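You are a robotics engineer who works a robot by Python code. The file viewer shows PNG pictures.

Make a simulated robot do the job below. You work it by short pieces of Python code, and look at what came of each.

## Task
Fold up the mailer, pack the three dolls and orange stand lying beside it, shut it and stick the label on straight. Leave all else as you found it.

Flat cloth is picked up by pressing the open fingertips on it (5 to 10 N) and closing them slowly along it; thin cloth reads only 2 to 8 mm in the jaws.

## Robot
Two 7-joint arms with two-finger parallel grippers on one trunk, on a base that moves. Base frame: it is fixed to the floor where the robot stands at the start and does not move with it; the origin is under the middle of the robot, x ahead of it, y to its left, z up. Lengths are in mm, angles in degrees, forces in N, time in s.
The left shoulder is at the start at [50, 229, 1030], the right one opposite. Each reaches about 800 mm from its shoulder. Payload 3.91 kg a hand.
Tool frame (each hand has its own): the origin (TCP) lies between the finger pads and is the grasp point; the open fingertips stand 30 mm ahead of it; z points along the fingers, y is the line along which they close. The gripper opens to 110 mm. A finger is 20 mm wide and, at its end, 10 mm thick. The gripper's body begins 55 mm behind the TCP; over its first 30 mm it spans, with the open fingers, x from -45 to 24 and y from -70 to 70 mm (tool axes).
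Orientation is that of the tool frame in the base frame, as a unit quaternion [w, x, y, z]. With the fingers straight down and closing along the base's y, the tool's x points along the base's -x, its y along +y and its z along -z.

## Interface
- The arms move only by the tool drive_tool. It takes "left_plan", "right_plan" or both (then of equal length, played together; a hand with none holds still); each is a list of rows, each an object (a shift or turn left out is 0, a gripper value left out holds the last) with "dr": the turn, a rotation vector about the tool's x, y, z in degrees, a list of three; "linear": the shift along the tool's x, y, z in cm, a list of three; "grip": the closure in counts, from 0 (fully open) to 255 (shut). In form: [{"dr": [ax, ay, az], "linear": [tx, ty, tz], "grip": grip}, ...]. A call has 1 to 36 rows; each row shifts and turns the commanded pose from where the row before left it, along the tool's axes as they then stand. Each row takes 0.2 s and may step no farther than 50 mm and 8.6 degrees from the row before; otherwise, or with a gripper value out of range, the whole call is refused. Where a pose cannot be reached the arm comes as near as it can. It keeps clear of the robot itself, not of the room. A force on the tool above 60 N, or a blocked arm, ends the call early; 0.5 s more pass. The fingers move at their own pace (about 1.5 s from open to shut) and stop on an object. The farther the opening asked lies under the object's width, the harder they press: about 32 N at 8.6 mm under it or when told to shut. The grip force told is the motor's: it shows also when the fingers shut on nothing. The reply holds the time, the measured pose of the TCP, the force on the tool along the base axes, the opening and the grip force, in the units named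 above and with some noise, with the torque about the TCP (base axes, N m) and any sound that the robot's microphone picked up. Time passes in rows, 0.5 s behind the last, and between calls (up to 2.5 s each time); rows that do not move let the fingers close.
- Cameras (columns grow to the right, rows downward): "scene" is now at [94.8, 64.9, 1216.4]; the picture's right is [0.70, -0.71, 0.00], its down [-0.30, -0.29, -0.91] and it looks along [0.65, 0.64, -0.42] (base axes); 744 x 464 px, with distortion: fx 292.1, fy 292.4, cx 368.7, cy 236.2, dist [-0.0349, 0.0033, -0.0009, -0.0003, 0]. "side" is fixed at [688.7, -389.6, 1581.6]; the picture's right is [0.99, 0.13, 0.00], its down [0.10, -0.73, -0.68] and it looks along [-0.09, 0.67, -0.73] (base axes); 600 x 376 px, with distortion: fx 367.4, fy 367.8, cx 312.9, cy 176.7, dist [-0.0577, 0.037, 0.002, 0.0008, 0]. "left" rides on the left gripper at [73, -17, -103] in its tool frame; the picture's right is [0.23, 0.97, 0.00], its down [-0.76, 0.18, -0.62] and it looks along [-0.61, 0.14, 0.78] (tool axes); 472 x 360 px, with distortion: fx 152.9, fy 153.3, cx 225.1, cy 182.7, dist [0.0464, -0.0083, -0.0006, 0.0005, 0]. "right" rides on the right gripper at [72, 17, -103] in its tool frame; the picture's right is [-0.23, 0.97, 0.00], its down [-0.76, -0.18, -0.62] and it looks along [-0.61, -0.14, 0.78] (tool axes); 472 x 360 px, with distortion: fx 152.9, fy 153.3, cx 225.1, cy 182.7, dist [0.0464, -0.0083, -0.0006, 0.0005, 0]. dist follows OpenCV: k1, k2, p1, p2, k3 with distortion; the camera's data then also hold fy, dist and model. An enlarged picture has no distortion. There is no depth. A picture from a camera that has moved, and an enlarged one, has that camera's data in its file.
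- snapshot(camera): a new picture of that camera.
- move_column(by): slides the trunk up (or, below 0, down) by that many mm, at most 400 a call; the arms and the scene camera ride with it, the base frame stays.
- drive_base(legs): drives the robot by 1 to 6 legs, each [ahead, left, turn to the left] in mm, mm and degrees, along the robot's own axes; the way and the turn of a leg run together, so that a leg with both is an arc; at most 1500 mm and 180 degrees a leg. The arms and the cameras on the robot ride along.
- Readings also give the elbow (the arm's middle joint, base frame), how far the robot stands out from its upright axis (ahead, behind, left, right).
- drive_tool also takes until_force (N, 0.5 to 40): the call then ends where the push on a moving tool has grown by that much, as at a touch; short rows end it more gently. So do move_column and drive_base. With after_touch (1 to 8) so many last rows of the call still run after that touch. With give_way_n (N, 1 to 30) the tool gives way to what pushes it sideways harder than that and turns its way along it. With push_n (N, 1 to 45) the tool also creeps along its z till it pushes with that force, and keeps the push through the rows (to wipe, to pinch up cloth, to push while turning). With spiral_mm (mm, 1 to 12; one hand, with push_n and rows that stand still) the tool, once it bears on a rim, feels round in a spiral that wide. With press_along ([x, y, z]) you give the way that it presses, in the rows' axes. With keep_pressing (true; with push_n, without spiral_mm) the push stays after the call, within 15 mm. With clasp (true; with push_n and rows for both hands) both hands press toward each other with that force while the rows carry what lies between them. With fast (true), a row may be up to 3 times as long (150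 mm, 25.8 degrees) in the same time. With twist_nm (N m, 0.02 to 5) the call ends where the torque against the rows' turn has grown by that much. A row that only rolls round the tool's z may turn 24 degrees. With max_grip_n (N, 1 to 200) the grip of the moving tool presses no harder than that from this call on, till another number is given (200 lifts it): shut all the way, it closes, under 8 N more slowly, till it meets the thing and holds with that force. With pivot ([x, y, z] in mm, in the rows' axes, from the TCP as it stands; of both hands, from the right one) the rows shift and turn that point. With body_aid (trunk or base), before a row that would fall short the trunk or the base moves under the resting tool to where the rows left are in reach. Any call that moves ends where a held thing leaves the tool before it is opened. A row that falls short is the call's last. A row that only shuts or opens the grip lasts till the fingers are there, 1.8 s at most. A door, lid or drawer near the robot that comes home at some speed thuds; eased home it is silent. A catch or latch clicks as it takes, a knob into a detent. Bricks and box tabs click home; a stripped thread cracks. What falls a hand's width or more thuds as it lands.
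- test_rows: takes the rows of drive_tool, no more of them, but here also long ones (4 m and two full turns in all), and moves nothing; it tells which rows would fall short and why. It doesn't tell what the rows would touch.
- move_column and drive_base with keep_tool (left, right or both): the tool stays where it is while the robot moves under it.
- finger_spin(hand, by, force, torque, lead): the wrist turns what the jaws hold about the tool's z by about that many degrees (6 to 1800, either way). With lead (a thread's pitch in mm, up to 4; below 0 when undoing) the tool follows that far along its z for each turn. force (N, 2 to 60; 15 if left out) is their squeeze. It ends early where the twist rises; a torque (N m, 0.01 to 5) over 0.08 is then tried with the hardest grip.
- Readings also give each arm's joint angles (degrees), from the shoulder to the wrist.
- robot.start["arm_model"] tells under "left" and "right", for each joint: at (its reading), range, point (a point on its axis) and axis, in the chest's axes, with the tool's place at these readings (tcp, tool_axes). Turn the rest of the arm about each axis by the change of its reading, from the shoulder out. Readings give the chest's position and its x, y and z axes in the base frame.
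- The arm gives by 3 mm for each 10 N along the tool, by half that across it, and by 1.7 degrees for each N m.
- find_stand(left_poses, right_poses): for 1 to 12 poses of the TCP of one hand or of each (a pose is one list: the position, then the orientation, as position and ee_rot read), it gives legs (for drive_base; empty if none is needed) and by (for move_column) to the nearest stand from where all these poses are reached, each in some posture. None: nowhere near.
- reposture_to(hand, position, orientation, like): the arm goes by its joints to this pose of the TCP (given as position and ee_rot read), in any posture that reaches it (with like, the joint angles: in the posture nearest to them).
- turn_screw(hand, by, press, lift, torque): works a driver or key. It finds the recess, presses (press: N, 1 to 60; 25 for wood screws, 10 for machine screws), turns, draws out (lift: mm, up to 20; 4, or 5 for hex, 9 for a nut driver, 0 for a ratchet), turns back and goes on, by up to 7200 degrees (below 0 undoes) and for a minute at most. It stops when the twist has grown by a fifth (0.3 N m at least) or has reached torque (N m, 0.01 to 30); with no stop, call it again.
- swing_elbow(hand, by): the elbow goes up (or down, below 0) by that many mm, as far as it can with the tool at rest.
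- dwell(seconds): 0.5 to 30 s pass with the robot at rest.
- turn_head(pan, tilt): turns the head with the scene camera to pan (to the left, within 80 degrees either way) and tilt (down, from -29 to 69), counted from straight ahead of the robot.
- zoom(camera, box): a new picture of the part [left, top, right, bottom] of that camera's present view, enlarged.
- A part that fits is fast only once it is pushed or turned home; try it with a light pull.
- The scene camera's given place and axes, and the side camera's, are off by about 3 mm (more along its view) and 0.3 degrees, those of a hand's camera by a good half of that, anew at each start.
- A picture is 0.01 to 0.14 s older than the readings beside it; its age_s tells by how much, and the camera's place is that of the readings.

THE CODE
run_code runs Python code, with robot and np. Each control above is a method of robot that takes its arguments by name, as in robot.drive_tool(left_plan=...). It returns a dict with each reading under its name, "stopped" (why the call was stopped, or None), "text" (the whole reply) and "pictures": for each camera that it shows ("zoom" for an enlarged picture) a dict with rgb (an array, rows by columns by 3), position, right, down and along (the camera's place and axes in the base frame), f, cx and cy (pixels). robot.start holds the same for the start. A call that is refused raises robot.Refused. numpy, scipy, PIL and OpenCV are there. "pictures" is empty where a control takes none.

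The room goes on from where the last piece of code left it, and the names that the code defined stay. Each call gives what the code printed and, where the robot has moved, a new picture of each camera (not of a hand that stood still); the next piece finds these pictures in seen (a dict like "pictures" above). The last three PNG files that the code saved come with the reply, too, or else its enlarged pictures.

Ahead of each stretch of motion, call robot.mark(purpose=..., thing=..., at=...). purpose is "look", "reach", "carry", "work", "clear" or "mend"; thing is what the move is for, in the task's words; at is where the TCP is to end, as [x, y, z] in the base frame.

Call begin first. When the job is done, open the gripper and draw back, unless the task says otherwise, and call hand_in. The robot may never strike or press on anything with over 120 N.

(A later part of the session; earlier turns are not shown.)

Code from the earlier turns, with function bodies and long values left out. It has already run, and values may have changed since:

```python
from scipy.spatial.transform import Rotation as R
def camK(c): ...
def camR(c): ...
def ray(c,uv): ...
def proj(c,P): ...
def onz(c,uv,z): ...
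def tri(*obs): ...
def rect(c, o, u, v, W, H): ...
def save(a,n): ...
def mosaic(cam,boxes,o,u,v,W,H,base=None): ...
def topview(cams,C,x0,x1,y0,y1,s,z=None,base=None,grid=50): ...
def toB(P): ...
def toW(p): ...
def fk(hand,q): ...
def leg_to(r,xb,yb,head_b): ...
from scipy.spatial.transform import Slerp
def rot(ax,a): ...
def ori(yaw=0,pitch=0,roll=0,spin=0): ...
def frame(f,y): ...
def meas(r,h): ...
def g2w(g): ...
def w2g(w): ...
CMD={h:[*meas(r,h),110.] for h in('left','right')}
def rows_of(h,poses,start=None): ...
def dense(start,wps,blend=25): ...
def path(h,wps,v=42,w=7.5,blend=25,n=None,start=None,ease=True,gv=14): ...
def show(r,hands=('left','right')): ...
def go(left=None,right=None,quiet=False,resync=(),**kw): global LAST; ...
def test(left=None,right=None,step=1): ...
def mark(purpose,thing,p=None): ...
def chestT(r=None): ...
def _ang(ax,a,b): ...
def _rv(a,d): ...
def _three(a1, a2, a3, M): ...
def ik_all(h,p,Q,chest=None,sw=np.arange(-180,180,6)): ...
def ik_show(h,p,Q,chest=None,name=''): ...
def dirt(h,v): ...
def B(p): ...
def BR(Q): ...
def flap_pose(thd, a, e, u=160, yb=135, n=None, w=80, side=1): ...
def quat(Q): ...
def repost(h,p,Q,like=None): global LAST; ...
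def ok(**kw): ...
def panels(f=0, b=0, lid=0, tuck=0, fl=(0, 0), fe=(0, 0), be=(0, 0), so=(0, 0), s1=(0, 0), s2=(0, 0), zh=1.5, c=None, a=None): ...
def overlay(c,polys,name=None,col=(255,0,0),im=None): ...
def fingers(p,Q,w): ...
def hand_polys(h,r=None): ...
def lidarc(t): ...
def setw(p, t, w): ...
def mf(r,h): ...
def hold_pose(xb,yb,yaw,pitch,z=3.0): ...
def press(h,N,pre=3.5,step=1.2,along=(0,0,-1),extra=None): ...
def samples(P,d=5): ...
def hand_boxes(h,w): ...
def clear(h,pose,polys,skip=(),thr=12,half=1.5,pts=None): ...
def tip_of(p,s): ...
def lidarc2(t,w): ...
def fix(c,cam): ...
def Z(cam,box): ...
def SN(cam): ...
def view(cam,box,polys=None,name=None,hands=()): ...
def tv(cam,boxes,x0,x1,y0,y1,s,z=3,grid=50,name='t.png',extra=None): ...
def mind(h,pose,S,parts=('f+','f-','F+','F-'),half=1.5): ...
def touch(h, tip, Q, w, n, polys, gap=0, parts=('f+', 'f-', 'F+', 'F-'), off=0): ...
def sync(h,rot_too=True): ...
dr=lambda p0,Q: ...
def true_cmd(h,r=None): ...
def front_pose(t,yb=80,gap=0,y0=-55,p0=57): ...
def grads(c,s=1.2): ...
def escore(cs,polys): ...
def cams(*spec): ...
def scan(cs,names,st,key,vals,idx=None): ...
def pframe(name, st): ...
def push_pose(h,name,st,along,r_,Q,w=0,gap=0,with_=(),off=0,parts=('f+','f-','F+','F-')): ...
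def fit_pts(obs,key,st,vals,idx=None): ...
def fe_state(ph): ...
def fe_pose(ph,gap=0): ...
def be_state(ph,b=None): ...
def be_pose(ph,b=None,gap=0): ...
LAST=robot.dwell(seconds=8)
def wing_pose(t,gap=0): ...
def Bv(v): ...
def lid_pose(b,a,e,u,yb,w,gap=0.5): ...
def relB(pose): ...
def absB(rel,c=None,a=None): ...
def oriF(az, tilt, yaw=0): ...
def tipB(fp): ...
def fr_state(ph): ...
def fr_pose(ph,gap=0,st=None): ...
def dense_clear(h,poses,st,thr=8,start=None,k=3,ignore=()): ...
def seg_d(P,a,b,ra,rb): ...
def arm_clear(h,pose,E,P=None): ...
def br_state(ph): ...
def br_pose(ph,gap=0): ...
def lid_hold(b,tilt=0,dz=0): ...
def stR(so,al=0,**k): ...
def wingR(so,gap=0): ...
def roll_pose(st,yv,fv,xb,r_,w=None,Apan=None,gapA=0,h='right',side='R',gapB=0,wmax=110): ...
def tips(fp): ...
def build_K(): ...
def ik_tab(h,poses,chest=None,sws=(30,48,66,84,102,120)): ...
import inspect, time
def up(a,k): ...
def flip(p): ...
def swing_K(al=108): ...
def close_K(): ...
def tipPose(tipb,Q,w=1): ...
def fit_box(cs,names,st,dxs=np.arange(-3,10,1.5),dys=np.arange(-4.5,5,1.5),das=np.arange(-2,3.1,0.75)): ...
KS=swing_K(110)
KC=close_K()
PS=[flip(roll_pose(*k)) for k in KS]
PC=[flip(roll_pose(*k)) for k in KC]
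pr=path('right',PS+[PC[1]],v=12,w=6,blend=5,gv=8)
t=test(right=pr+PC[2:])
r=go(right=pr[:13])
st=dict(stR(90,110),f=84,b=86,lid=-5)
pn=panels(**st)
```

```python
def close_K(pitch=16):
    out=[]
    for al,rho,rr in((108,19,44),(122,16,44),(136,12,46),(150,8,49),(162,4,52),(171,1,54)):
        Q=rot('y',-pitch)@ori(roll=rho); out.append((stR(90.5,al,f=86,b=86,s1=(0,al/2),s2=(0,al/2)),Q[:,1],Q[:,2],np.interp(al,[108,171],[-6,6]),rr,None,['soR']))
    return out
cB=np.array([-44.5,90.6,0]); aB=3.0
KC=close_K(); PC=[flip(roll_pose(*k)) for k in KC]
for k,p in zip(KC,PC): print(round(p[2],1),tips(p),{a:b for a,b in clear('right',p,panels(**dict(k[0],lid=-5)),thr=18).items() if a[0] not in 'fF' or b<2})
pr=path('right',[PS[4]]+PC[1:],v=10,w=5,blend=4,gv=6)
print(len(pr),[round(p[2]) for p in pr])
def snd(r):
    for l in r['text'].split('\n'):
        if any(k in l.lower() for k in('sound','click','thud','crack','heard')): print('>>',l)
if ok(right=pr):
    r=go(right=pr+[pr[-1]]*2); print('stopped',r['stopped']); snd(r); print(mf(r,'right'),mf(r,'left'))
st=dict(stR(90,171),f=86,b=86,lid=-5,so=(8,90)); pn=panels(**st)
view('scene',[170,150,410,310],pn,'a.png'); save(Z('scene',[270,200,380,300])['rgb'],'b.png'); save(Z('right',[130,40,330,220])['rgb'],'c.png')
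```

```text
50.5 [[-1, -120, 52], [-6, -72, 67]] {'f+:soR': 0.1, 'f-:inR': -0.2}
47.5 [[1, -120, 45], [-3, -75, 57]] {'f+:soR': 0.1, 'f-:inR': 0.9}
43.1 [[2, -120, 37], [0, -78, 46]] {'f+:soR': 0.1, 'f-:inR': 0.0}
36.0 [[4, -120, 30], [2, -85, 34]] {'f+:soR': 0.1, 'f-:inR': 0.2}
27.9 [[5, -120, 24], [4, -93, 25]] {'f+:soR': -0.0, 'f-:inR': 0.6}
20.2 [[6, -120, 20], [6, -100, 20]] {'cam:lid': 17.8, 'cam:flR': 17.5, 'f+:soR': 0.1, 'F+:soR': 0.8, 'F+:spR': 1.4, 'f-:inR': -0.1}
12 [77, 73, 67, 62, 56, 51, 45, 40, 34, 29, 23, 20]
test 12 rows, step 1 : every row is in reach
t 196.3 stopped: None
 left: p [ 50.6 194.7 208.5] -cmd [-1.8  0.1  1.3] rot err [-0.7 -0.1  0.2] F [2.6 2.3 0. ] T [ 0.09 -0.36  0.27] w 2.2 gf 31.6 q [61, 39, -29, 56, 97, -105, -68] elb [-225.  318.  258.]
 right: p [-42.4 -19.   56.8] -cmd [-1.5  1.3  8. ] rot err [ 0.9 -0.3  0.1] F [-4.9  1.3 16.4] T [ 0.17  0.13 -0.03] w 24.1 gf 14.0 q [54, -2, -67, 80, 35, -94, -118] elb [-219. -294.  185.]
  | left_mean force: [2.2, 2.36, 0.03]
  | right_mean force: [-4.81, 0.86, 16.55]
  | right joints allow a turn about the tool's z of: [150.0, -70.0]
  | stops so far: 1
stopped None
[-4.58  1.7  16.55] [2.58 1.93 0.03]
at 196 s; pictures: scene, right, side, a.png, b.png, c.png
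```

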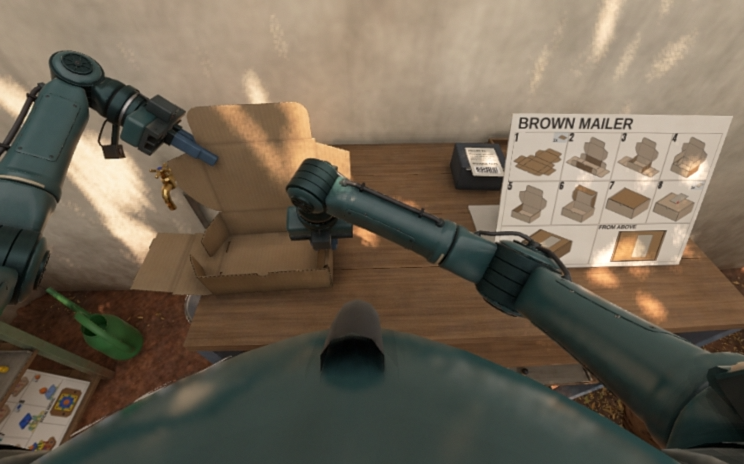

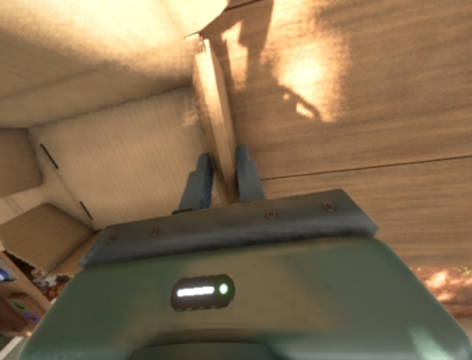

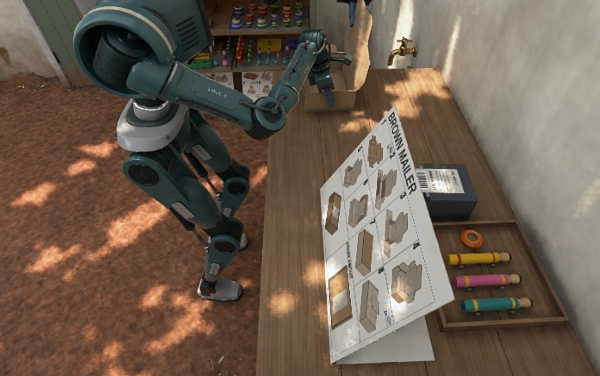

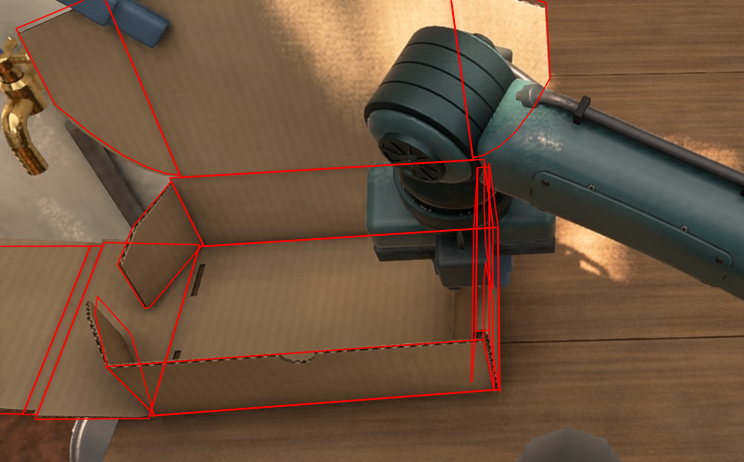

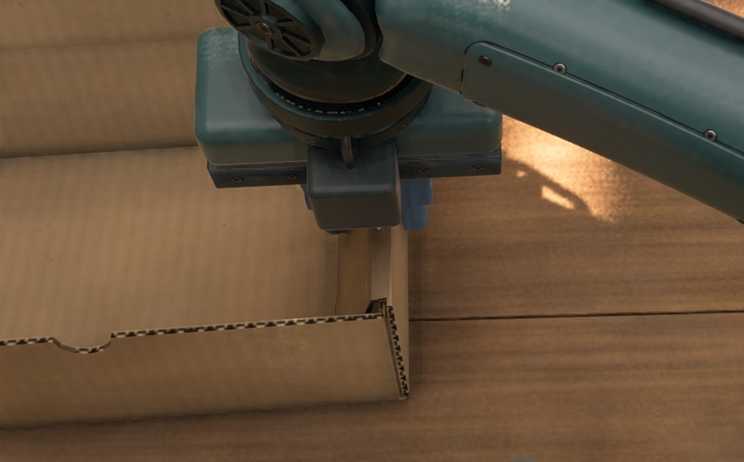

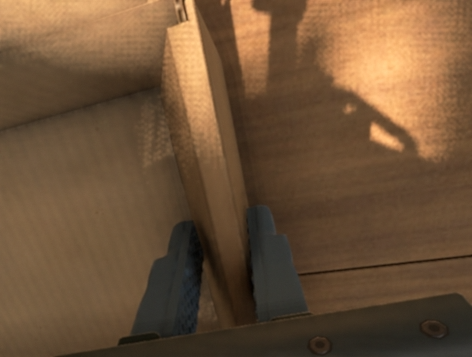

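```python
p0,Q0_,_=CMD['right']; p0=p0.copy()
Qp=BR(rot('y',-16)@ori(roll=0))@rot('z',180)
b0=relB((p0,Q0_,0))[0]; print(b0, relB((meas(LAST,'right')[0],Q0_,0))[0])
def PB(x,y,z,w,Q=None): return (B([x,y,z]),Qp if Q is None else Q,w)
x0=b0[0]-1.5; z0=b0[2]+8.3
pl=[PB(x0,-110.8,z0-3,20.2),PB(x0,-111.3,z0,17),PB(x0,-112.8,z0,13.5),PB(x0,-114.3,z0,10),PB(x0,-115,z0,6),PB(x0,-115,z0,2)]
r=go(right=pl+[pl[-1]]*3); print('stopped',r['stopped']); snd(r); print(mf(r,'right'),mf(r,'left'))
save(Z('scene',[270,200,380,300])['rgb'],'b.png'); save(Z('right',[130,20,330,200])['rgb'],'c.png'); save(Z('left',[100,40,240,170])['rgb'],'a.png')
```

```text
[  -2.1952463  -110.91675327   48.7525442 ] [  -3.67084601 -109.54387974   56.8       ]
t 198.3 stopped: None
 left: p [ 51.4 192.9 207.4] -cmd [-1.  -1.8  0.2] rot err [-0.2 -0.3  0. ] F [ 0.6 -1.7  0.2] T [ 0.   -0.25  0.24] w 2.2 gf 32.0 q [61, 38, -29, 55, 97, -105, -68] elb [-225.  318.  258.]
 right: p [-42.4 -25.3  58.8] -cmd [-0.3 -0.8  1.7] rot err [ 1.  -0.5  0.6] F [-1.8  0.8  6. ] T [ 0.47  0.07 -0.03] w 13.5 gf 27.3 q [53, -2, -66, 81, 34, -96, -118] elb [-220. -298.  183.]
  | left_mean force: [1.85, -1.07, -0.05]
  | right_mean force: [-0.67, 0.4, 4.8]
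  | right joints allow a turn about the tool's z of: [150.0, -70.0]
  | stops so far: 1
stopped None
[-0.59  0.51  4.8 ] [ 1.63 -1.38 -0.05]
at 198 s; pictures: scene, right, side, b.png, c.png, a.png
```

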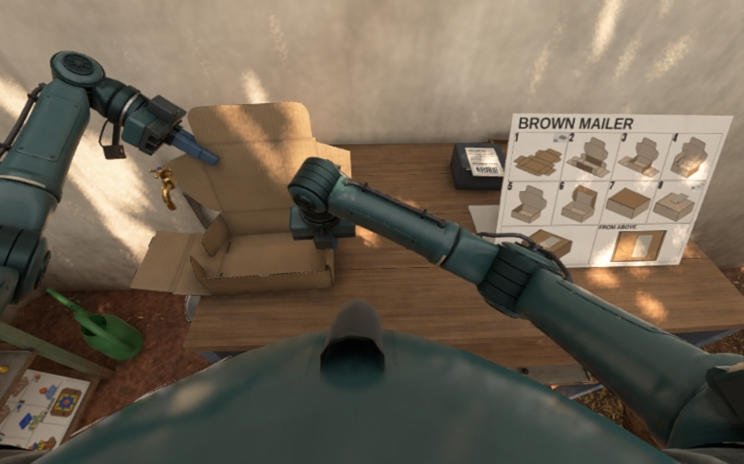

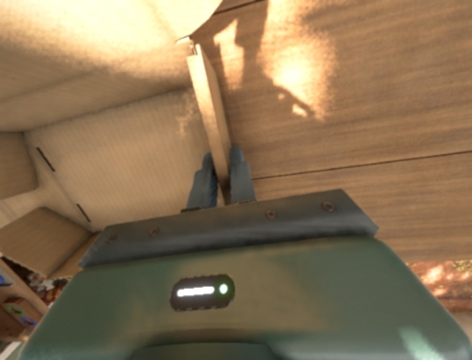

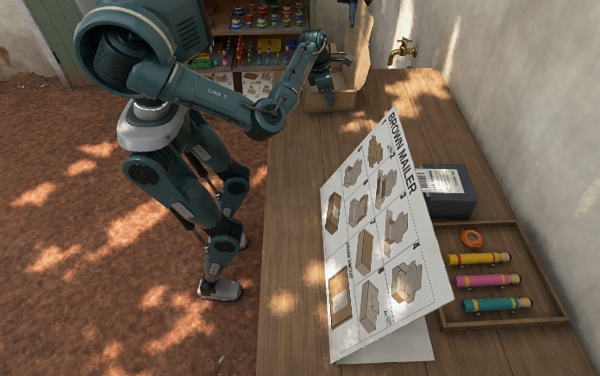

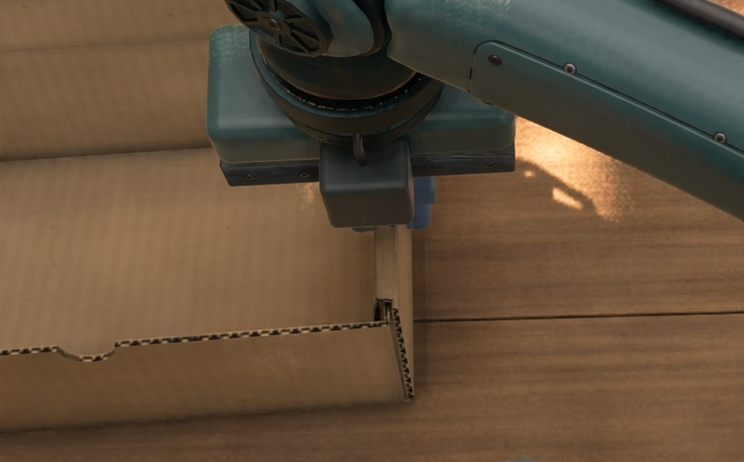

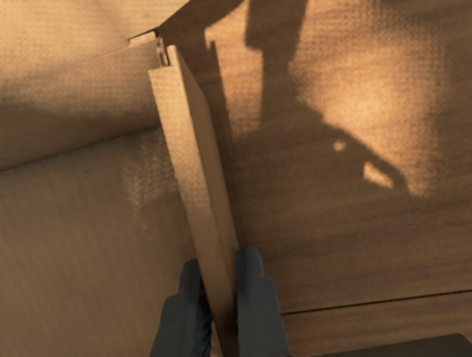

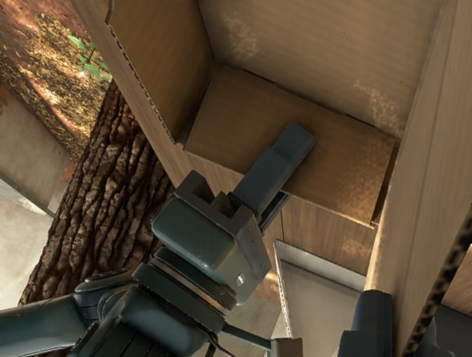

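```python
print(LAST['text'][-900:])
def upz(cam,box,k=2): 
    c=Z(cam,box); return c,up(c['rgb'],k)
c,a=upz('left',[150,50,230,110]); a2=np.clip(a.astype(float)*1.9,0,255).astype(np.uint8); save(a2,'a.png')
c,a=upz('scene',[305,255,350,300],1); save(a,'b.png')
c,a=upz('right',[175,25,235,85],2); save(a,'c.png')
```

```text
-1.07, -0.05]
left_ft_torque: [0.05, -0.25, 0.24]
left_gripper_width: 2.2
left_grasp_force: 32.0
left_joint angles: [61.0, 38.4, -28.8, 55.4, 96.8, -105.4, -68.3]
left_elbow: [371.8, 868.9, 1119.5]
right_position: [612.7, 563.6, 920.0]
right_ee_rot: [-0.025, 0.985, 0.11, 0.133]
right_force: [-1.9, 0.5, 6.0]
right_mean force: [-0.67, 0.4, 4.8]
right_ft_torque: [0.45, 0.15, -0.03]
right_gripper_width: 13.5
right_grasp_force: 27.3
right_joint angles: [53.0, -2.0, -66.0, 80.7, 34.5, -96.1, -117.7]
right_elbow: [485.9, 263.5, 1044.3]
right joints allow a turn about the tool's z of: [150.0, -70.0]
trunk travel left (down, up): [-442.0, 61.0]
robot x, y, heading: [156.2, 419.9, 8.3]
stands out: [621.0, 295.0, 494.0, 295.0]
chest position: [157.1, 420.4, 1223.5]
chest axes: [[0.9895, 0.1448, 0.0003], [-0.1448, 0.9895, 0.0002], [-0.0002, -0.0003, 1.0]]
head pan, tilt: [-0.1, 49.9]
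stops so far: 1
at 198 s; pictures: a.png, b.png, c.png
```

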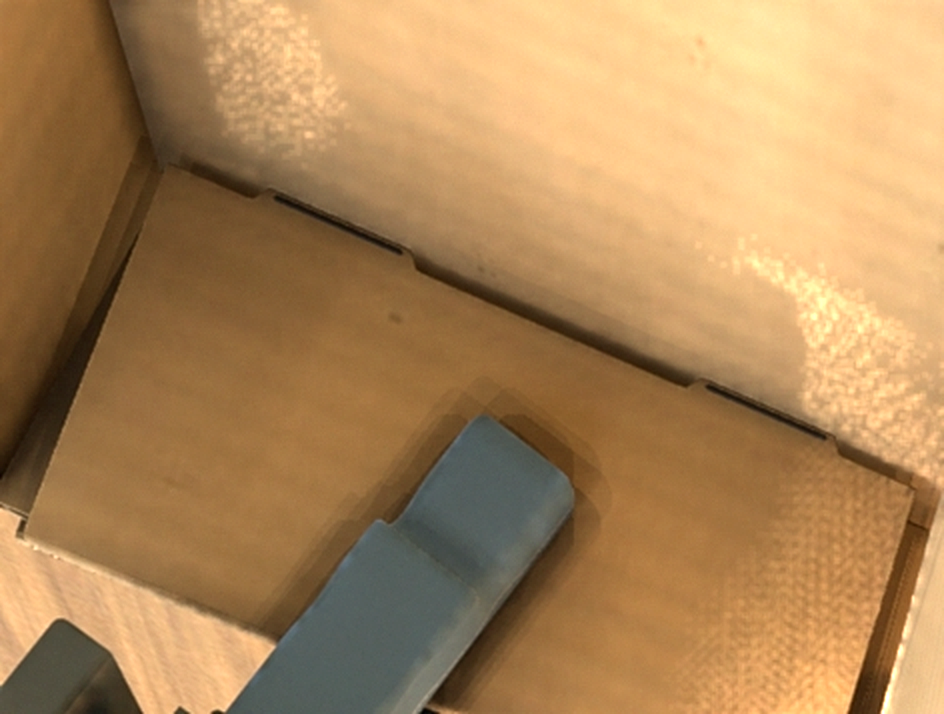

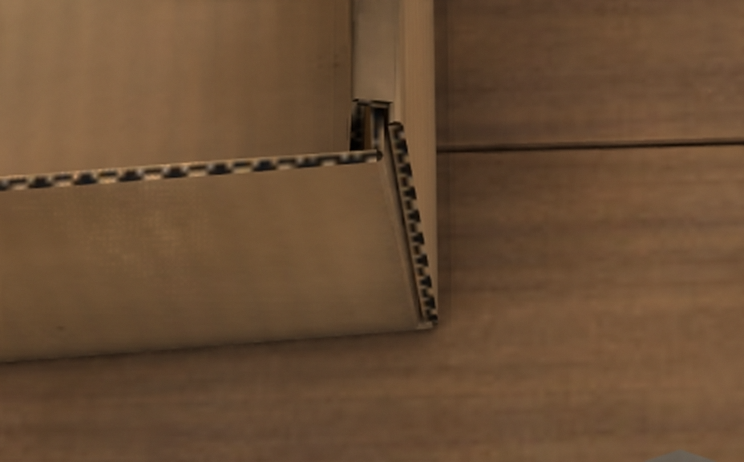

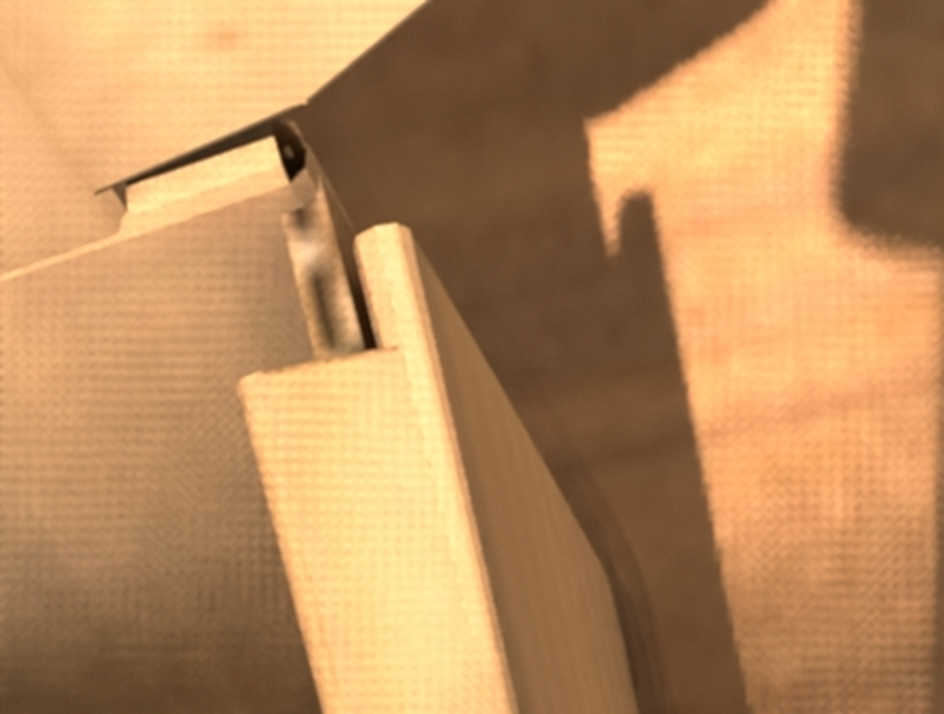

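```python
def Qroll(rho,pitch=16): return BR(rot('y',-pitch)@ori(roll=rho))@rot('z',180)
print(Qroll(-3)[:,2].round(3))
pl=[PB(x0,-114.5,z0+1,15),PB(x0,-113.5,z0+1,18.5),PB(x0,-113.3,z0+1,18.5),
    PB(x0+1.5,-113.5,z0-5,18.5,Qroll(-1)),PB(x0+3.5,-113.8,z0-12,18.5,Qroll(-2)),PB(x0+5,-114,39.5,18.5,Qroll(-3)),PB(x0+5,-114,39.5,18.5,Qroll(-3)),
    PB(x0+5,-115.5,39.5,14,Qroll(-3)),PB(x0+5,-116.7,39.5,9,Qroll(-3)),PB(x0+5,-117,39.5,0,Qroll(-3))]
print(tips(pl[-1]),{a:b for a,b in clear('right',pl[6],panels(**dict(stR(90,178),f=86,b=86,lid=-5)),thr=18).items() if a[0] not in 'fF' or 'base' in a})
mark('work','mailer: right inner wall tabs',pl[-1][0])
r=go(right=pl+[pl[-1]]*3); print('stopped',r['stopped']); snd(r); print(mf(r,'right'),mf(r,'left'))
c,a=upz('left',[150,50,230,110]); save(np.clip(a.astype(float)*1.9,0,255).astype(np.uint8),'a.png')
save(Z('scene',[300,250,360,300])['rgb'],'b.png')
```

```text
[ 0.278 -0.038 -0.96 ]
[[10, -119, 11], [10, -119, 11]] {'f+:base': 7.5, 'f-:base': 4.2, 'cam:lid': 12.8, 'body:feR': 13.8, 'cam:flR': 12.8, 'body:soR': 12.6, 'body:spR': 12.2, 'body:inR': 12.1}
t 201.0 stopped: None
 left: p [ 50.1 194.5 207.4] -cmd [-2.3 -0.1  0.2] rot err [-0.4 -0.2  0.2] F [ 1.6  2.1 -1. ] T [-0.04 -0.4   0.23] w 2.2 gf 32.2 q [61, 38, -29, 55, 97, -105, -69] elb [-225.  318.  258.]
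 right: p [-37.1 -25.1  42.8] -cmd [-0.1  1.1  3.3] rot err [ 2.  -0.3  0.2] F [-0.7 -1.9  8.9] T [0.91 0.1  0.27] w 9.1 gf 31.9 q [53, -3, -68, 77, 33, -94, -118] elb [-227. -294.  180.]
  | left_mean force: [1.82, 1.99, -0.66]
  | right_mean force: [-0.65, -1.69, 9.05]
  | right joints allow a turn about the tool's z of: [150.0, -70.0]
  | stops so far: 1
stopped None
[-0.94 -1.55  9.05] [ 2.14  1.64 -0.66]
at 201 s; pictures: scene, right, side, a.png, b.png
```

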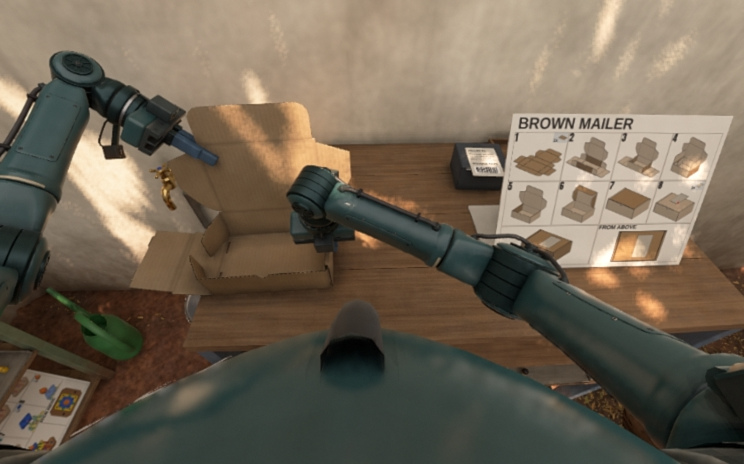

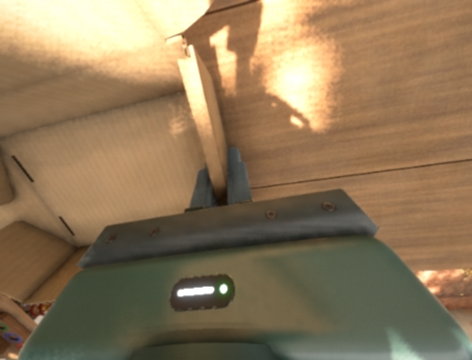

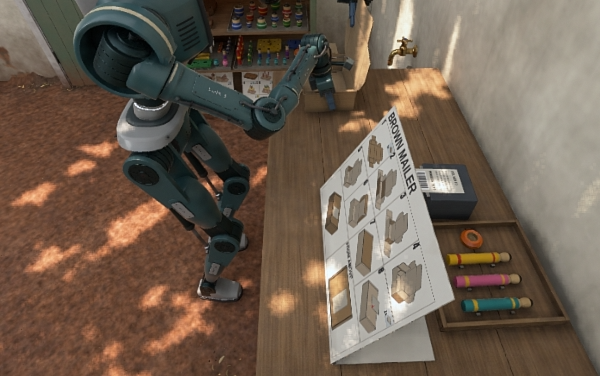

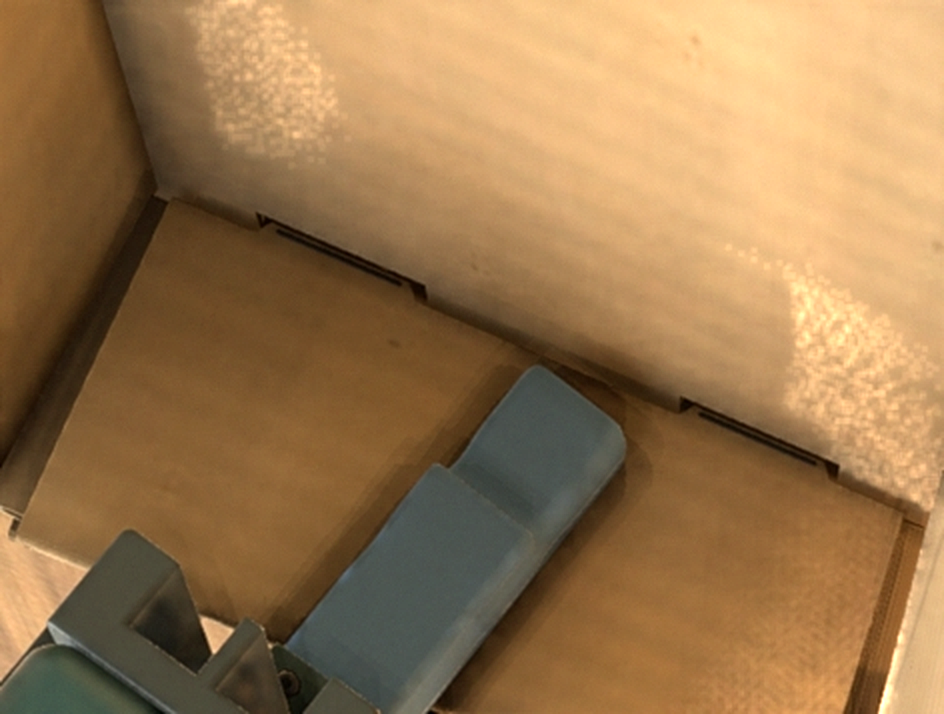

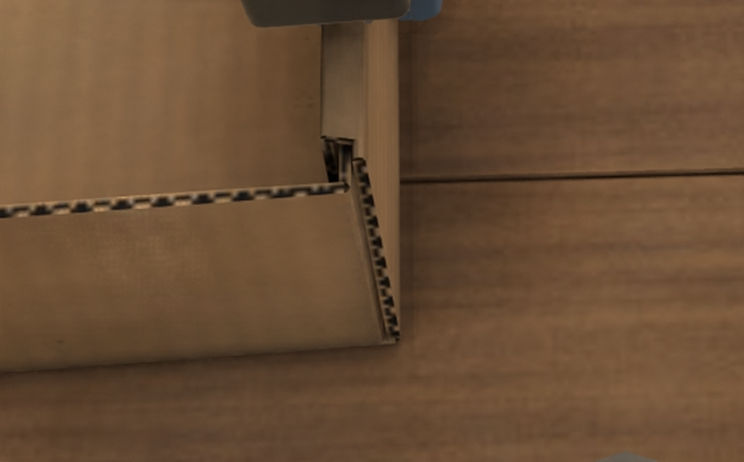

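```python
def tipPB(x,y,z,w,Q): return (B([x,y,z])-30*Q[:,2],Q,w)
t0=relB((CMD['right'][0]+30*CMD['right'][1][:,2],Qp,0))[0]; print(t0)
pl=[tipPB(t0[0],-117.6,13.5,9.5,Qroll(-3)),tipPB(t0[0],-117.6,14,9.5,Qroll(-3))]
for s in (0.2,0.5,0.8,1): pl.append(tipPB(t0[0]+s*18,-117.6,14+s*7,9.5,Qroll(-3,16+14*s)))
stc=dict(stR(90,180),f=86,b=86,lid=-5,s1=(0,60),s2=(0,121))
print({a:b for a,b in clear('right',pl[-1],panels(**stc),thr=12).items() if a[0] not in 'fF' or 'base' in a})
print(ok(right=pl))
r=go(right=pl+[pl[-1]]*2); print('stopped',r['stopped']); snd(r); print(mf(r,'right'),mf(r,'left'))
c,a=upz('left',[150,50,230,130]); save(np.clip(a.astype(float)*1.9,0,255).astype(np.uint8),'a.png')
save(Z('side',[290,55,360,120])['rgb'],'b.png')
```

```text
[   9.56254184 -118.57007869   10.70167039]
{'body:feR': 10.5, 'body:soR': 9.3, 'conn:soR': 11.3, 'body:spR': 4.6, 'conn:spR': 6.6, 'body:inR': 4.6, 'conn:inR': 6.7}
test 6 rows, step 1 : every row is in reach
True
t 202.7 stopped: None
 left: p [ 50.1 194.3 207.7] -cmd [-2.3 -0.3  0.5] rot err [-0.2 -0.3  0. ] F [1.6 1.2 1.4] T [ 0.01 -0.26 -0.01] w 2.2 gf 32.0 q [61, 39, -29, 56, 97, -105, -68] elb [-225.  318.  258.]
 right: p [-26.1 -25.6  46.8] -cmd [-0.3 -1.  -0.1] rot err [ 0.7 -0.8  0.1] F [-1.5 -2.2  0.8] T [0.28 0.2  0.27] w 10.7 gf 6.5 q [52, -1, -73, 83, 22, -90, -112] elb [-221. -302.  176.]
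  | left_mean force: [1.44, 1.59, 1.05]
  | right_mean force: [-0.95, -1.78, -0.19]
  | right joints allow a turn about the tool's z of: [130.0, -90.0]
  | stops so far: 1
stopped None
[-1.25 -1.58 -0.19] [1.7  1.31 1.05]
at 203 s; pictures: scene, right, side, a.png, b.png
```

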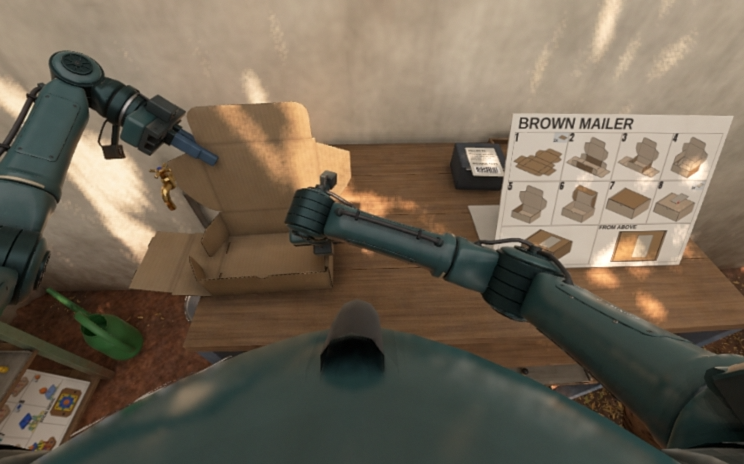

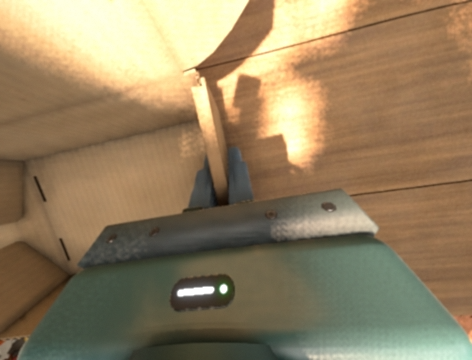

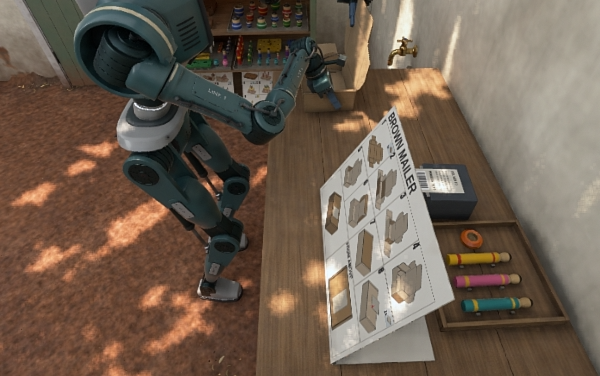

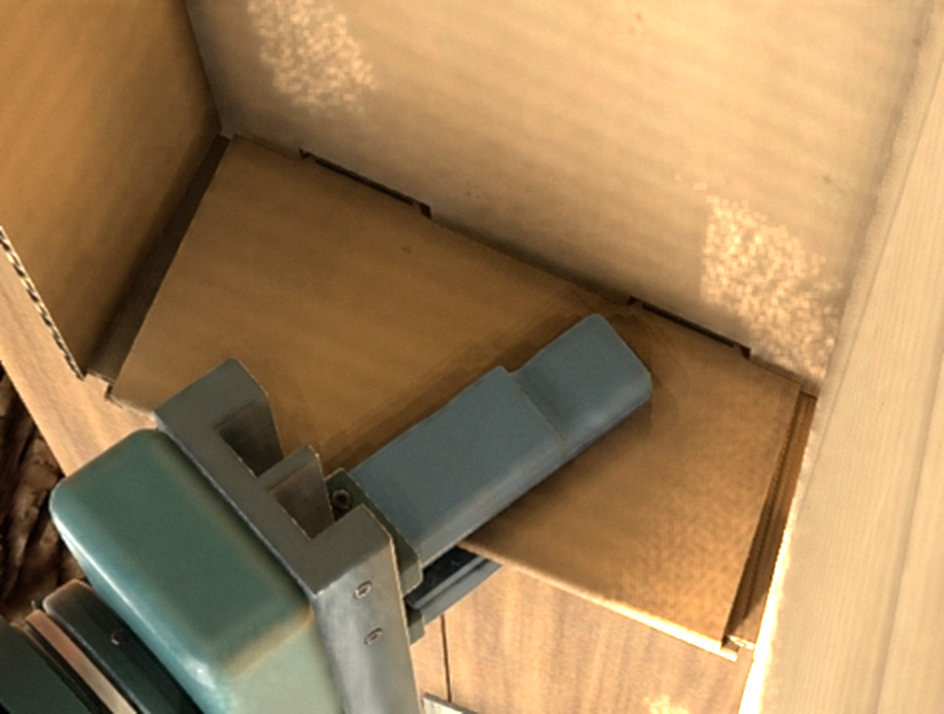

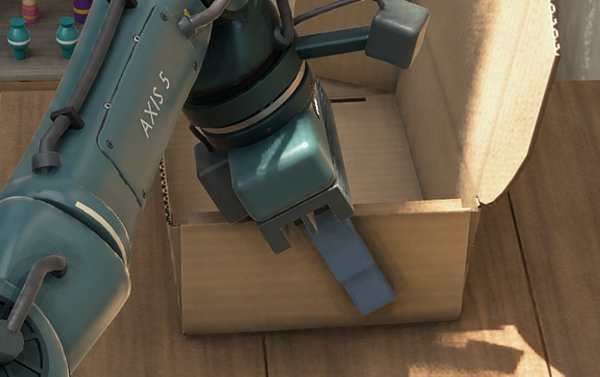

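```python
p0,Qc,_=CMD['right']; p0=p0.copy()
r=go(right=[(p0,Qc,None)]*7,push_n=25,press_along=dirt('right',(0,0,-1))); print('stopped',r['stopped']); snd(r)
print(r['text'][:400]); print(tips((meas(r,'right')[0],Qc,10)))
c,a=upz('left',[150,50,230,110]); save(np.clip(a.astype(float)*1.9,0,255).astype(np.uint8),'a.png')
save(Z('side',[290,55,360,120])['rgb'],'b.png')
```

```text
t 204.3 stopped: None
 left: p [ 51.  194.6 207.5] -cmd [-1.4 -0.1  0.3] rot err [-0.6 -0.1  0.1] F [ 2.3  3.4 -0.9] T [-0.04 -0.37  0.07] w 2.2 gf 32.8 q [61, 39, -29, 56, 97, -105, -68] elb [-227.  319.  256.]
 right: p [-26.5 -26.   40.9] -cmd [-0.7 -1.4 -6. ] rot err [ 0.9 -1.6  0.4] F [-0.  -6.3 25. ] T [0.29 1.21 0.2 ] w 10.7 gf 6.9 q [52, -1, -73, 81, 22, -89, -112] elb [-226. -302.  176.]
  | left_mean force: [1.66, 2.84, -0.56]
  | right_mean force: [-0.35, -4.98, 17.76]
  | right joints allow a turn about the tool's z of: [120.0, -100.0]
  | heard: click, click
  | stops so far: 1
stopped None
>> heard: click, click
time_s: 204.3
left_position: [665.7, 796.5, 1068.7]
left_ee_rot: [0.275, 0.54, 0.734, -0.306]
left_force: [1.7, 3.8, -0.9]
left_mean force: [1.66, 2.84, -0.56]
left_ft_torque: [0.03, -0.37, 0.07]
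left_gripper_width: 2.2
left_grasp_force: 32.8
left_joint angles: [60.7, 38.7, -28.6, 55.8, 96.8, -105.2, -68.3]
left_elbow: [369.7, 869.4, 1117.3]
right_position: [628.5, 565.7, 902.1]
right_ee_rot: [-0.
[[27, -124, 15], [27, -114, 15]]
at 204 s; pictures: scene, right, side, a.png, b.png
```

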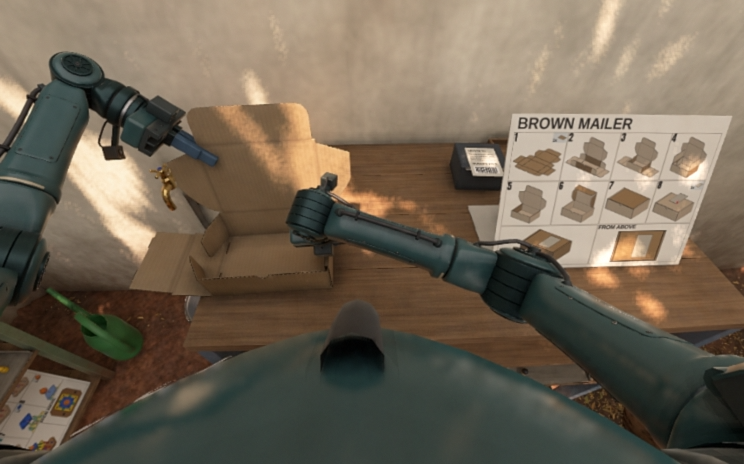

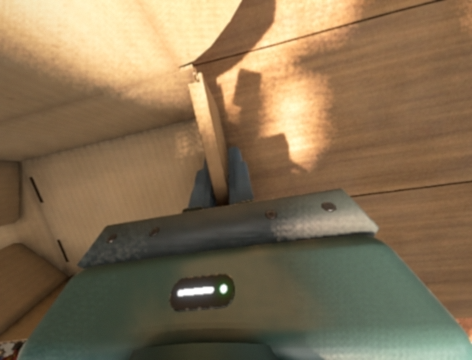

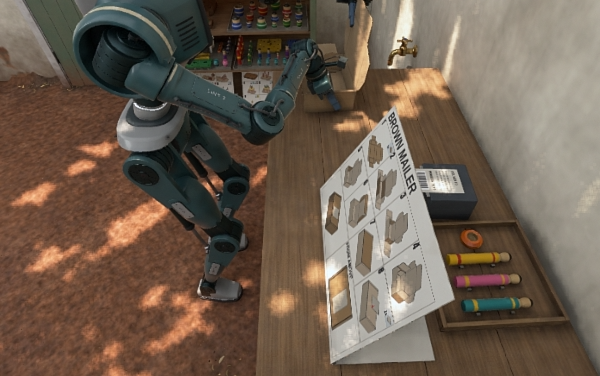

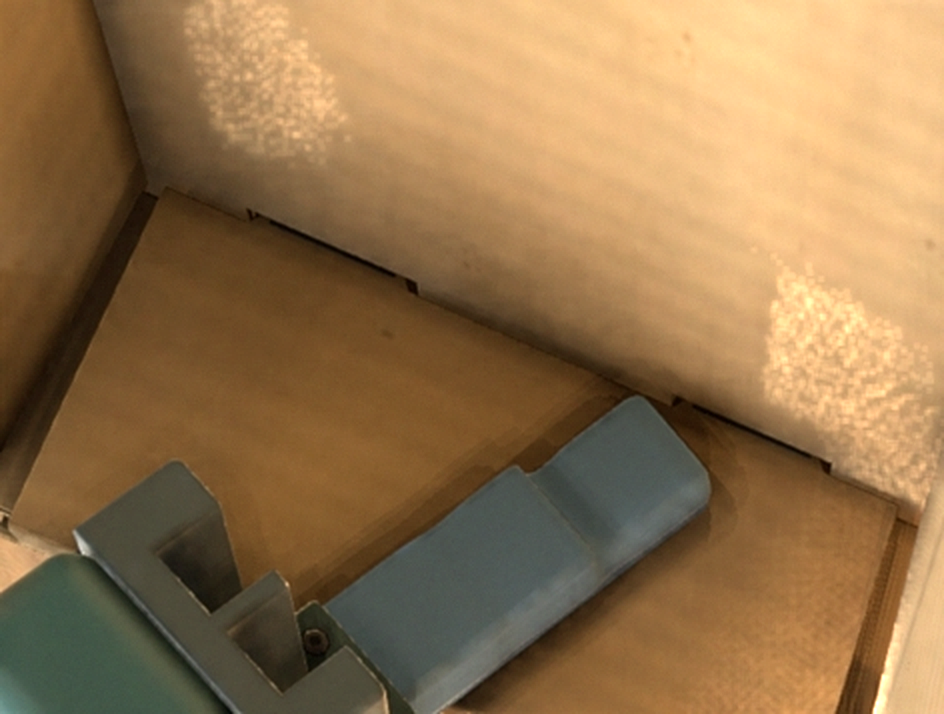

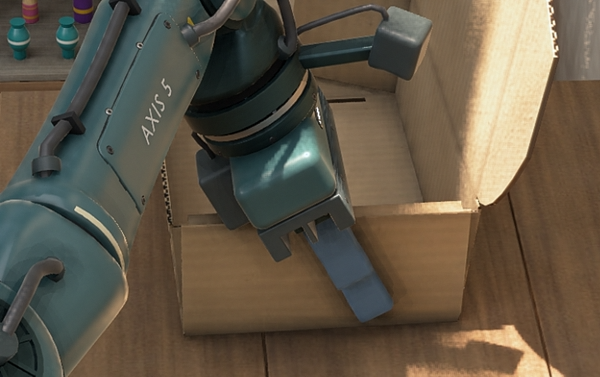

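```python
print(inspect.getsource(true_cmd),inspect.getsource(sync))
cs=cams(('scene',[130,190,360,310]),('side',[280,30,380,125]))
ST=dict(f=85,b=86,lid=-5,fl=(15,0),fe=(68,90),be=(70,90),so=(8,90),s1=(0,88),s2=(0,93))
print(fit_box(cs,['base','soR','front'],ST,dxs=np.arange(-3,4,1),dys=np.arange(-4,4,1),das=np.arange(-1.5,1.6,0.5)))
scan(cs,['soL','spL','inL'],ST,'so',np.arange(0,24,1.5),0)
scan(cs,['feL'],ST,'fe',np.arange(56,84,2),0); scan(cs,['beL'],ST,'be',np.arange(56,84,2),0); scan(cs,['front'],ST,'f',np.arange(80,92,1))
view('scene',[120,90,400,310],panels(**ST),'a.png')
```

```text
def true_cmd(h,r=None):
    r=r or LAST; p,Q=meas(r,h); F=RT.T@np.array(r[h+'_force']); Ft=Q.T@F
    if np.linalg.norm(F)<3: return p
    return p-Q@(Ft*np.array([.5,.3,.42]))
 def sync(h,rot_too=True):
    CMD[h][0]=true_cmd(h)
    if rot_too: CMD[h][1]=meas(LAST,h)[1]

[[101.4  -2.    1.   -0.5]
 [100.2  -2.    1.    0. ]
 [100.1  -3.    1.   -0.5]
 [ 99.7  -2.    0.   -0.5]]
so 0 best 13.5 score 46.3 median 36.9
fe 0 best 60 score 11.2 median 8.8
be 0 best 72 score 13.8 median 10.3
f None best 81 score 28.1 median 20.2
at 204 s; pictures: a.png
```

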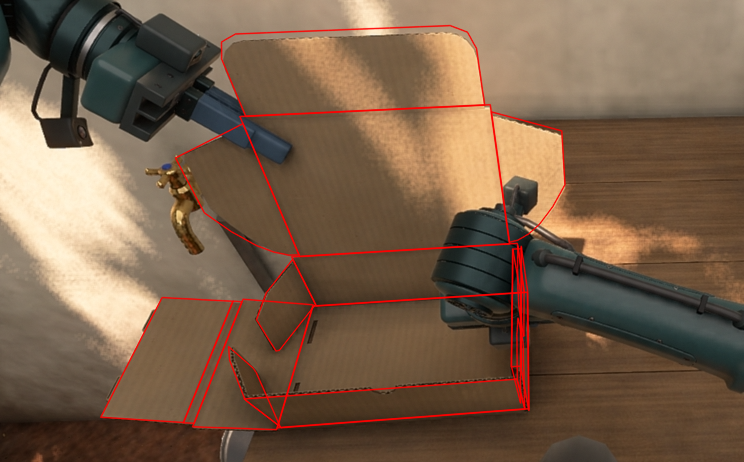

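```python
cB=np.array([-46.3,91.3,0]); aB=2.7
def stL(so,al=0,**k):
    d=dict(f=83,b=86,lid=-5,fl=(15,0),fe=(max(64,min(so,90)),90),be=(max(70,min(so,90)),90),so=(so,90),s1=(al/2,88),s2=(al/2,93)); d.update(k); return d
def QL(rho,pitch=28): return rot('y',-pitch)@ori(roll=-rho)
def wingL(so,al,rho,r_,xb=-5,w=1,pitch=28,gap=0):
    Q=BR(QL(rho,pitch)); return push_pose('left','inL',stL(so,al),xb,r_,Q,w=w,gap=gap,with_=('spL','soL'),off=-(w/2+5) if w>1 else 0)
LK=[(13,0,56,50,-22,1),(24,4,55,47,-20,1),(36,8,54,44,-17,1),(48,12,53,42,-14,1),(60,14,52,40,-10,1),(72,16,51,40,-6,8),(83,18,49,40,-2,20),(90,30,46,42,2,34),(90,52,40,44,6,50),(90,74,33,45,9,60),(90,92,26,46,12,63)]
LP=[wingL(a,b,c,d,e,w) for a,b,c,d,e,w in LK]
KCL=[]
for al,rho,rr,xb in((108,19,47,15),(122,16,50,18),(136,12,53,21),(150,8,56,23),(162,4,57,25),(170,1,56,26)):
    Q=QL(rho); KCL.append((stL(90.5,al),Q[:,1],Q[:,2],xb,rr,None,['soL']))
def rollL(k):
    Q=frame(np.array(k[2]),k[1]); Qf=Q@rot('z',180)
    return roll_pose(k[0],Qf[:,1],Qf[:,2],k[3],k[4],k[5],k[6],h='left',side='L')
LC=[rollL(k) for k in KCL]
def flt(d,a=2): return {k:v for k,v in d.items() if k[0] not in 'fF' or v<a or k.split(':')[1] in('base','table','front','back','lid','flL')}
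for k,p in zip(LK,LP): print(k[:2],round(p[2]),tips(p),flt(clear('left',p,panels(**stL(k[0],k[1])),thr=15),8))
for k,p in zip(KCL,LC): print(k[0]['s1'][0]*2,round(p[2],1),tips(p),flt(clear('left',p,panels(**k[0]),thr=15)),(BR(np.eye(3)).T@p[1])[:,0].round(2))
print((BR(np.eye(3)).T@LP[-1][1])[:,0].round(2))
ik_tab('left',LP+LC,sws=(30,54,78))
```

```text
(13, 0) 1 [[-22, 250, 10], [-22, 249, 10]] {'f-:inL': 0.0, 'F-:inL': 1.2}
(24, 4) 1 [[-20, 241, 41], [-20, 240, 42]] {'f-:inL': 0.0, 'F-:inL': 2.5}
(36, 8) 1 [[-17, 225, 69], [-17, 224, 69]] {'f-:inL': 0.2, 'F-:inL': 5.1}
(48, 12) 1 [[-14, 204, 91], [-14, 203, 91]] {'f-:inL': -0.2}
(60, 14) 1 [[-10, 179, 106], [-10, 179, 106]] {'f-:inL': 0.2}
(72, 16) 8 [[-1, 157, 108], [-4, 152, 113]] {'f-:inL': 0.2}
(83, 18) 20 [[7, 141, 104], [0, 127, 117]] {'f-:inL': 0.2}
(90, 30) 34 [[15, 127, 95], [4, 104, 116]] {'f-:inL': 0.6}
(90, 52) 50 [[23, 126, 80], [8, 88, 108]] {'f+:soL': 6.0, 'f+:spL': 6.1, 'f-:inL': -0.1}
(90, 74) 60 [[26, 127, 67], [10, 77, 96]] {'f+:soL': 6.5, 'f+:spL': 6.5, 'f-:inL': 0.2}
(90, 92) 63 [[26, 128, 58], [13, 71, 83]] {'f+:soL': 7.1, 'f-:inL': 1.4}
108.0 54.2 [[24, 120, 53], [16, 69, 69]] {'f+:soL': 0.1, 'f-:inL': 0.1} [-0.88 -0.   -0.47]
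122.0 53.4 [[26, 120, 42], [19, 69, 55]] {'f+:soL': 0.1, 'f-:inL': 0.3} [-0.88 -0.   -0.47]
136.0 49.0 [[26, 120, 33], [21, 72, 42]] {'f+:soL': 0.1, 'f-:inL': 0.8} [-0.88 -0.   -0.47]
150.0 40.3 [[26, 120, 24], [23, 81, 29]] {'body:feL': 14.6, 'f+:soL': 0.1, 'body:soL': 15.0, 'body:spL': 13.8, 'f-:inL': 0.8, 'body:inL': 13.8} [-0.88 -0.   -0.47]
162.0 30.2 [[26, 120, 19], [25, 90, 21]] {'f+:base': 11.5, 'f-:base': 13.4, 'body:feL': 9.3, 'f+:soL': 0.1, 'body:soL': 9.7, 'body:spL': 8.9, 'f-:inL': 0.0, 'body:inL': 8.9, 'f+:table': 13.8} [-0.88 -0.   -0.47]
170.0 21.8 [[26, 121, 18], [26, 99, 19]] {'f+:base': 10.6, 'f-:base': 11.0, 'body:feL': 8.1, 'f+:soL': 0.1, 'F+:soL': 0.7, 'body:soL': 8.5, 'F+:spL': 1.5, 'body:spL': 8.0, 'f-:inL': 0.0, 'body:inL': 8.0, 'f+:table': 13.3, 'f-:table': 13.8} [-0.88 -0.   -0.47]
[-0.88 -0.   -0.47]
 0 d=549  | j6+1:  -93, 103, 139; -73,  91, 138; -52,  81, 133; | j6-1:   86,-103, -40; 106, -91, -41; 127, -81, -46;
 1 d=528  | j6+1:  -92, 103, 147; -72,  90, 145; -52,  78, 139; | j6-1:   87,-103, -32; 107, -90, -34; 127, -78, -40;
 2 d=505  | j6+1:  -90, 103, 154; -72,  88, 152; -52,  75, 145; | j6-1:   89,-103, -25; 107, -88, -27; 127, -75, -34;
 3 d=482  | j6+1:  -90, 101, 160; -72,  85, 158; -53,  71, 151; | j6-1:   89,-101, -19; 107, -85, -21; 126, -71, -28;
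 4 d=462  | j6+1:  -90,  99, 166; -73,  82, 164; -54,  67, 156; | j6-1:   89, -99, -13; 106, -82, -15; 125, -67, -23;
 5 d=448  | j6+1:  -92,  97, 170; -75,  79, 168; -57,  63, 161; | j6-1:   87, -97,  -9; 104, -79, -11; 122, -63, -18;
 6 d=435  | j6+1:       --      ;      --      ; -60,  59, 166; | j6-1:   85, -95,  -6; 100, -76,  -7; 119, -59, -13;
 7 d=423  | j6+1:       --      ;      --      ;      --      ; | j6-1:   80, -92,  -3;  95, -74,  -2; 113, -56,  -7;
 8 d=409  | j6+1:       --      ;      --      ;      --      ; | j6-1:   73, -90,   0;  87, -72,   3; 102, -53,   1;
 9 d=393  | j6+1:       --      ;-102,  71,-169; -89,  51,-167; | j6-1:   64, -89,   4;  77, -71,  10;  90, -51,  12;
10 d=380  | j6+1: -124,  89,-171;-112,  72,-162;-102,  53,-155; | j6-1:   55, -89,   8;  67, -72,  17;  77, -53,  24;
11 d=367  | j6+1: -133,  90,-167;-122,  74,-154;-114,  56,-144; | j6-1:   46, -90,  12;  57, -74,  25;  65, -56,  35;
12 d=368  | j6+1: -138,  89,-166;-127,  74,-152;-119,  57,-140; | j6-1:   41, -89,  13;  52, -74,  27;  60, -57,  39;
13 d=368  | j6+1: -143,  89,-165;-133,  75,-150;-125,  59,-136; | j6-1:   36, -89,  14;  46, -75,  29;  54, -59,  43;
14 d=369  | j6+1: -149,  88,-164;-138,  76,-147;-130,  62,-132; | j6-1:   30, -88,  15;  41, -76,  32;  49, -62,  47;
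15 d=369  | j6+1: -154,  89,-162;-143,  78,-145;-135,  65,-129; | j6-1:   25, -89,  17;  36, -78,  34;  44, -65,  50;
16 d=369  | j6+1: -157,  90,-161;-146,  80,-143;-137,  68,-127; | j6-1:   22, -90,  18;  33, -80,  36;  42, -68,  52;
at 204 s; pictures: none, as the robot has not moved
```

```python
pl0,Ql0,_=CMD['left']; pl0=pl0.copy()
Qw=LP[0][1]
mid=R.from_matrix([Ql0,Qw]); Qm=Slerp([0,1],mid)(0.6).as_matrix()
rel=[(pl0,Ql0,12),(pl0-4*Ql0[:,2],Ql0,22)]
wp=[(pl0-75*Ql0[:,2],Ql0,24),tipPB(15,292,150,8,Qm),tipPB(-22,296,40,1,Qw),tipPB(-22,288,2,1,Qw),tipPB(-22,262,-1,1,Qw)]
pa=rel+path('left',wp,v=40,w=7.5,blend=15,start=rel[-1])
print(len(pa),[tips(p)[0] for p in pa])
print(dense_clear('left',pa[2:],stL(13),thr=12,start=pa[1]))
t=test(left=pa+LP+LC[:3]) if len(pa)+14<=36 else test(left=pa); print(t['text'])
```

```text
15 [[106, 76, 186], [112, 79, 188], [114, 94, 201], [119, 124, 228], [105, 156, 222], [85, 187, 205], [66, 217, 189], [47, 248, 172], [28, 278, 156], [12, 294, 133], [1, 295, 101], [-11, 295, 70], [-21, 295, 38], [-22, 282, 2], [-22, 262, -1]]
{'f+:lid': (11.0, 0), 'f-:lid': (8.1, 0), 'F+:lid': (11.0, 0), 'F-:lid': (8.1, 0), 'f+:tuck': (11.1, 0), 'f-:tuck': (8.2, 0), 'F+:tuck': (11.1, 0), 'F-:tuck': (8.1, 0), 'f+:flL': (11.0, 0), 'f-:flL': (5.4, 0), 'F+:flL': (11.0, 0), 'F-:flL': (5.0, 0)}
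test 29 rows, step 1 : every row is in reach
every row is in reach
at 204 s; pictures: scene, side
```

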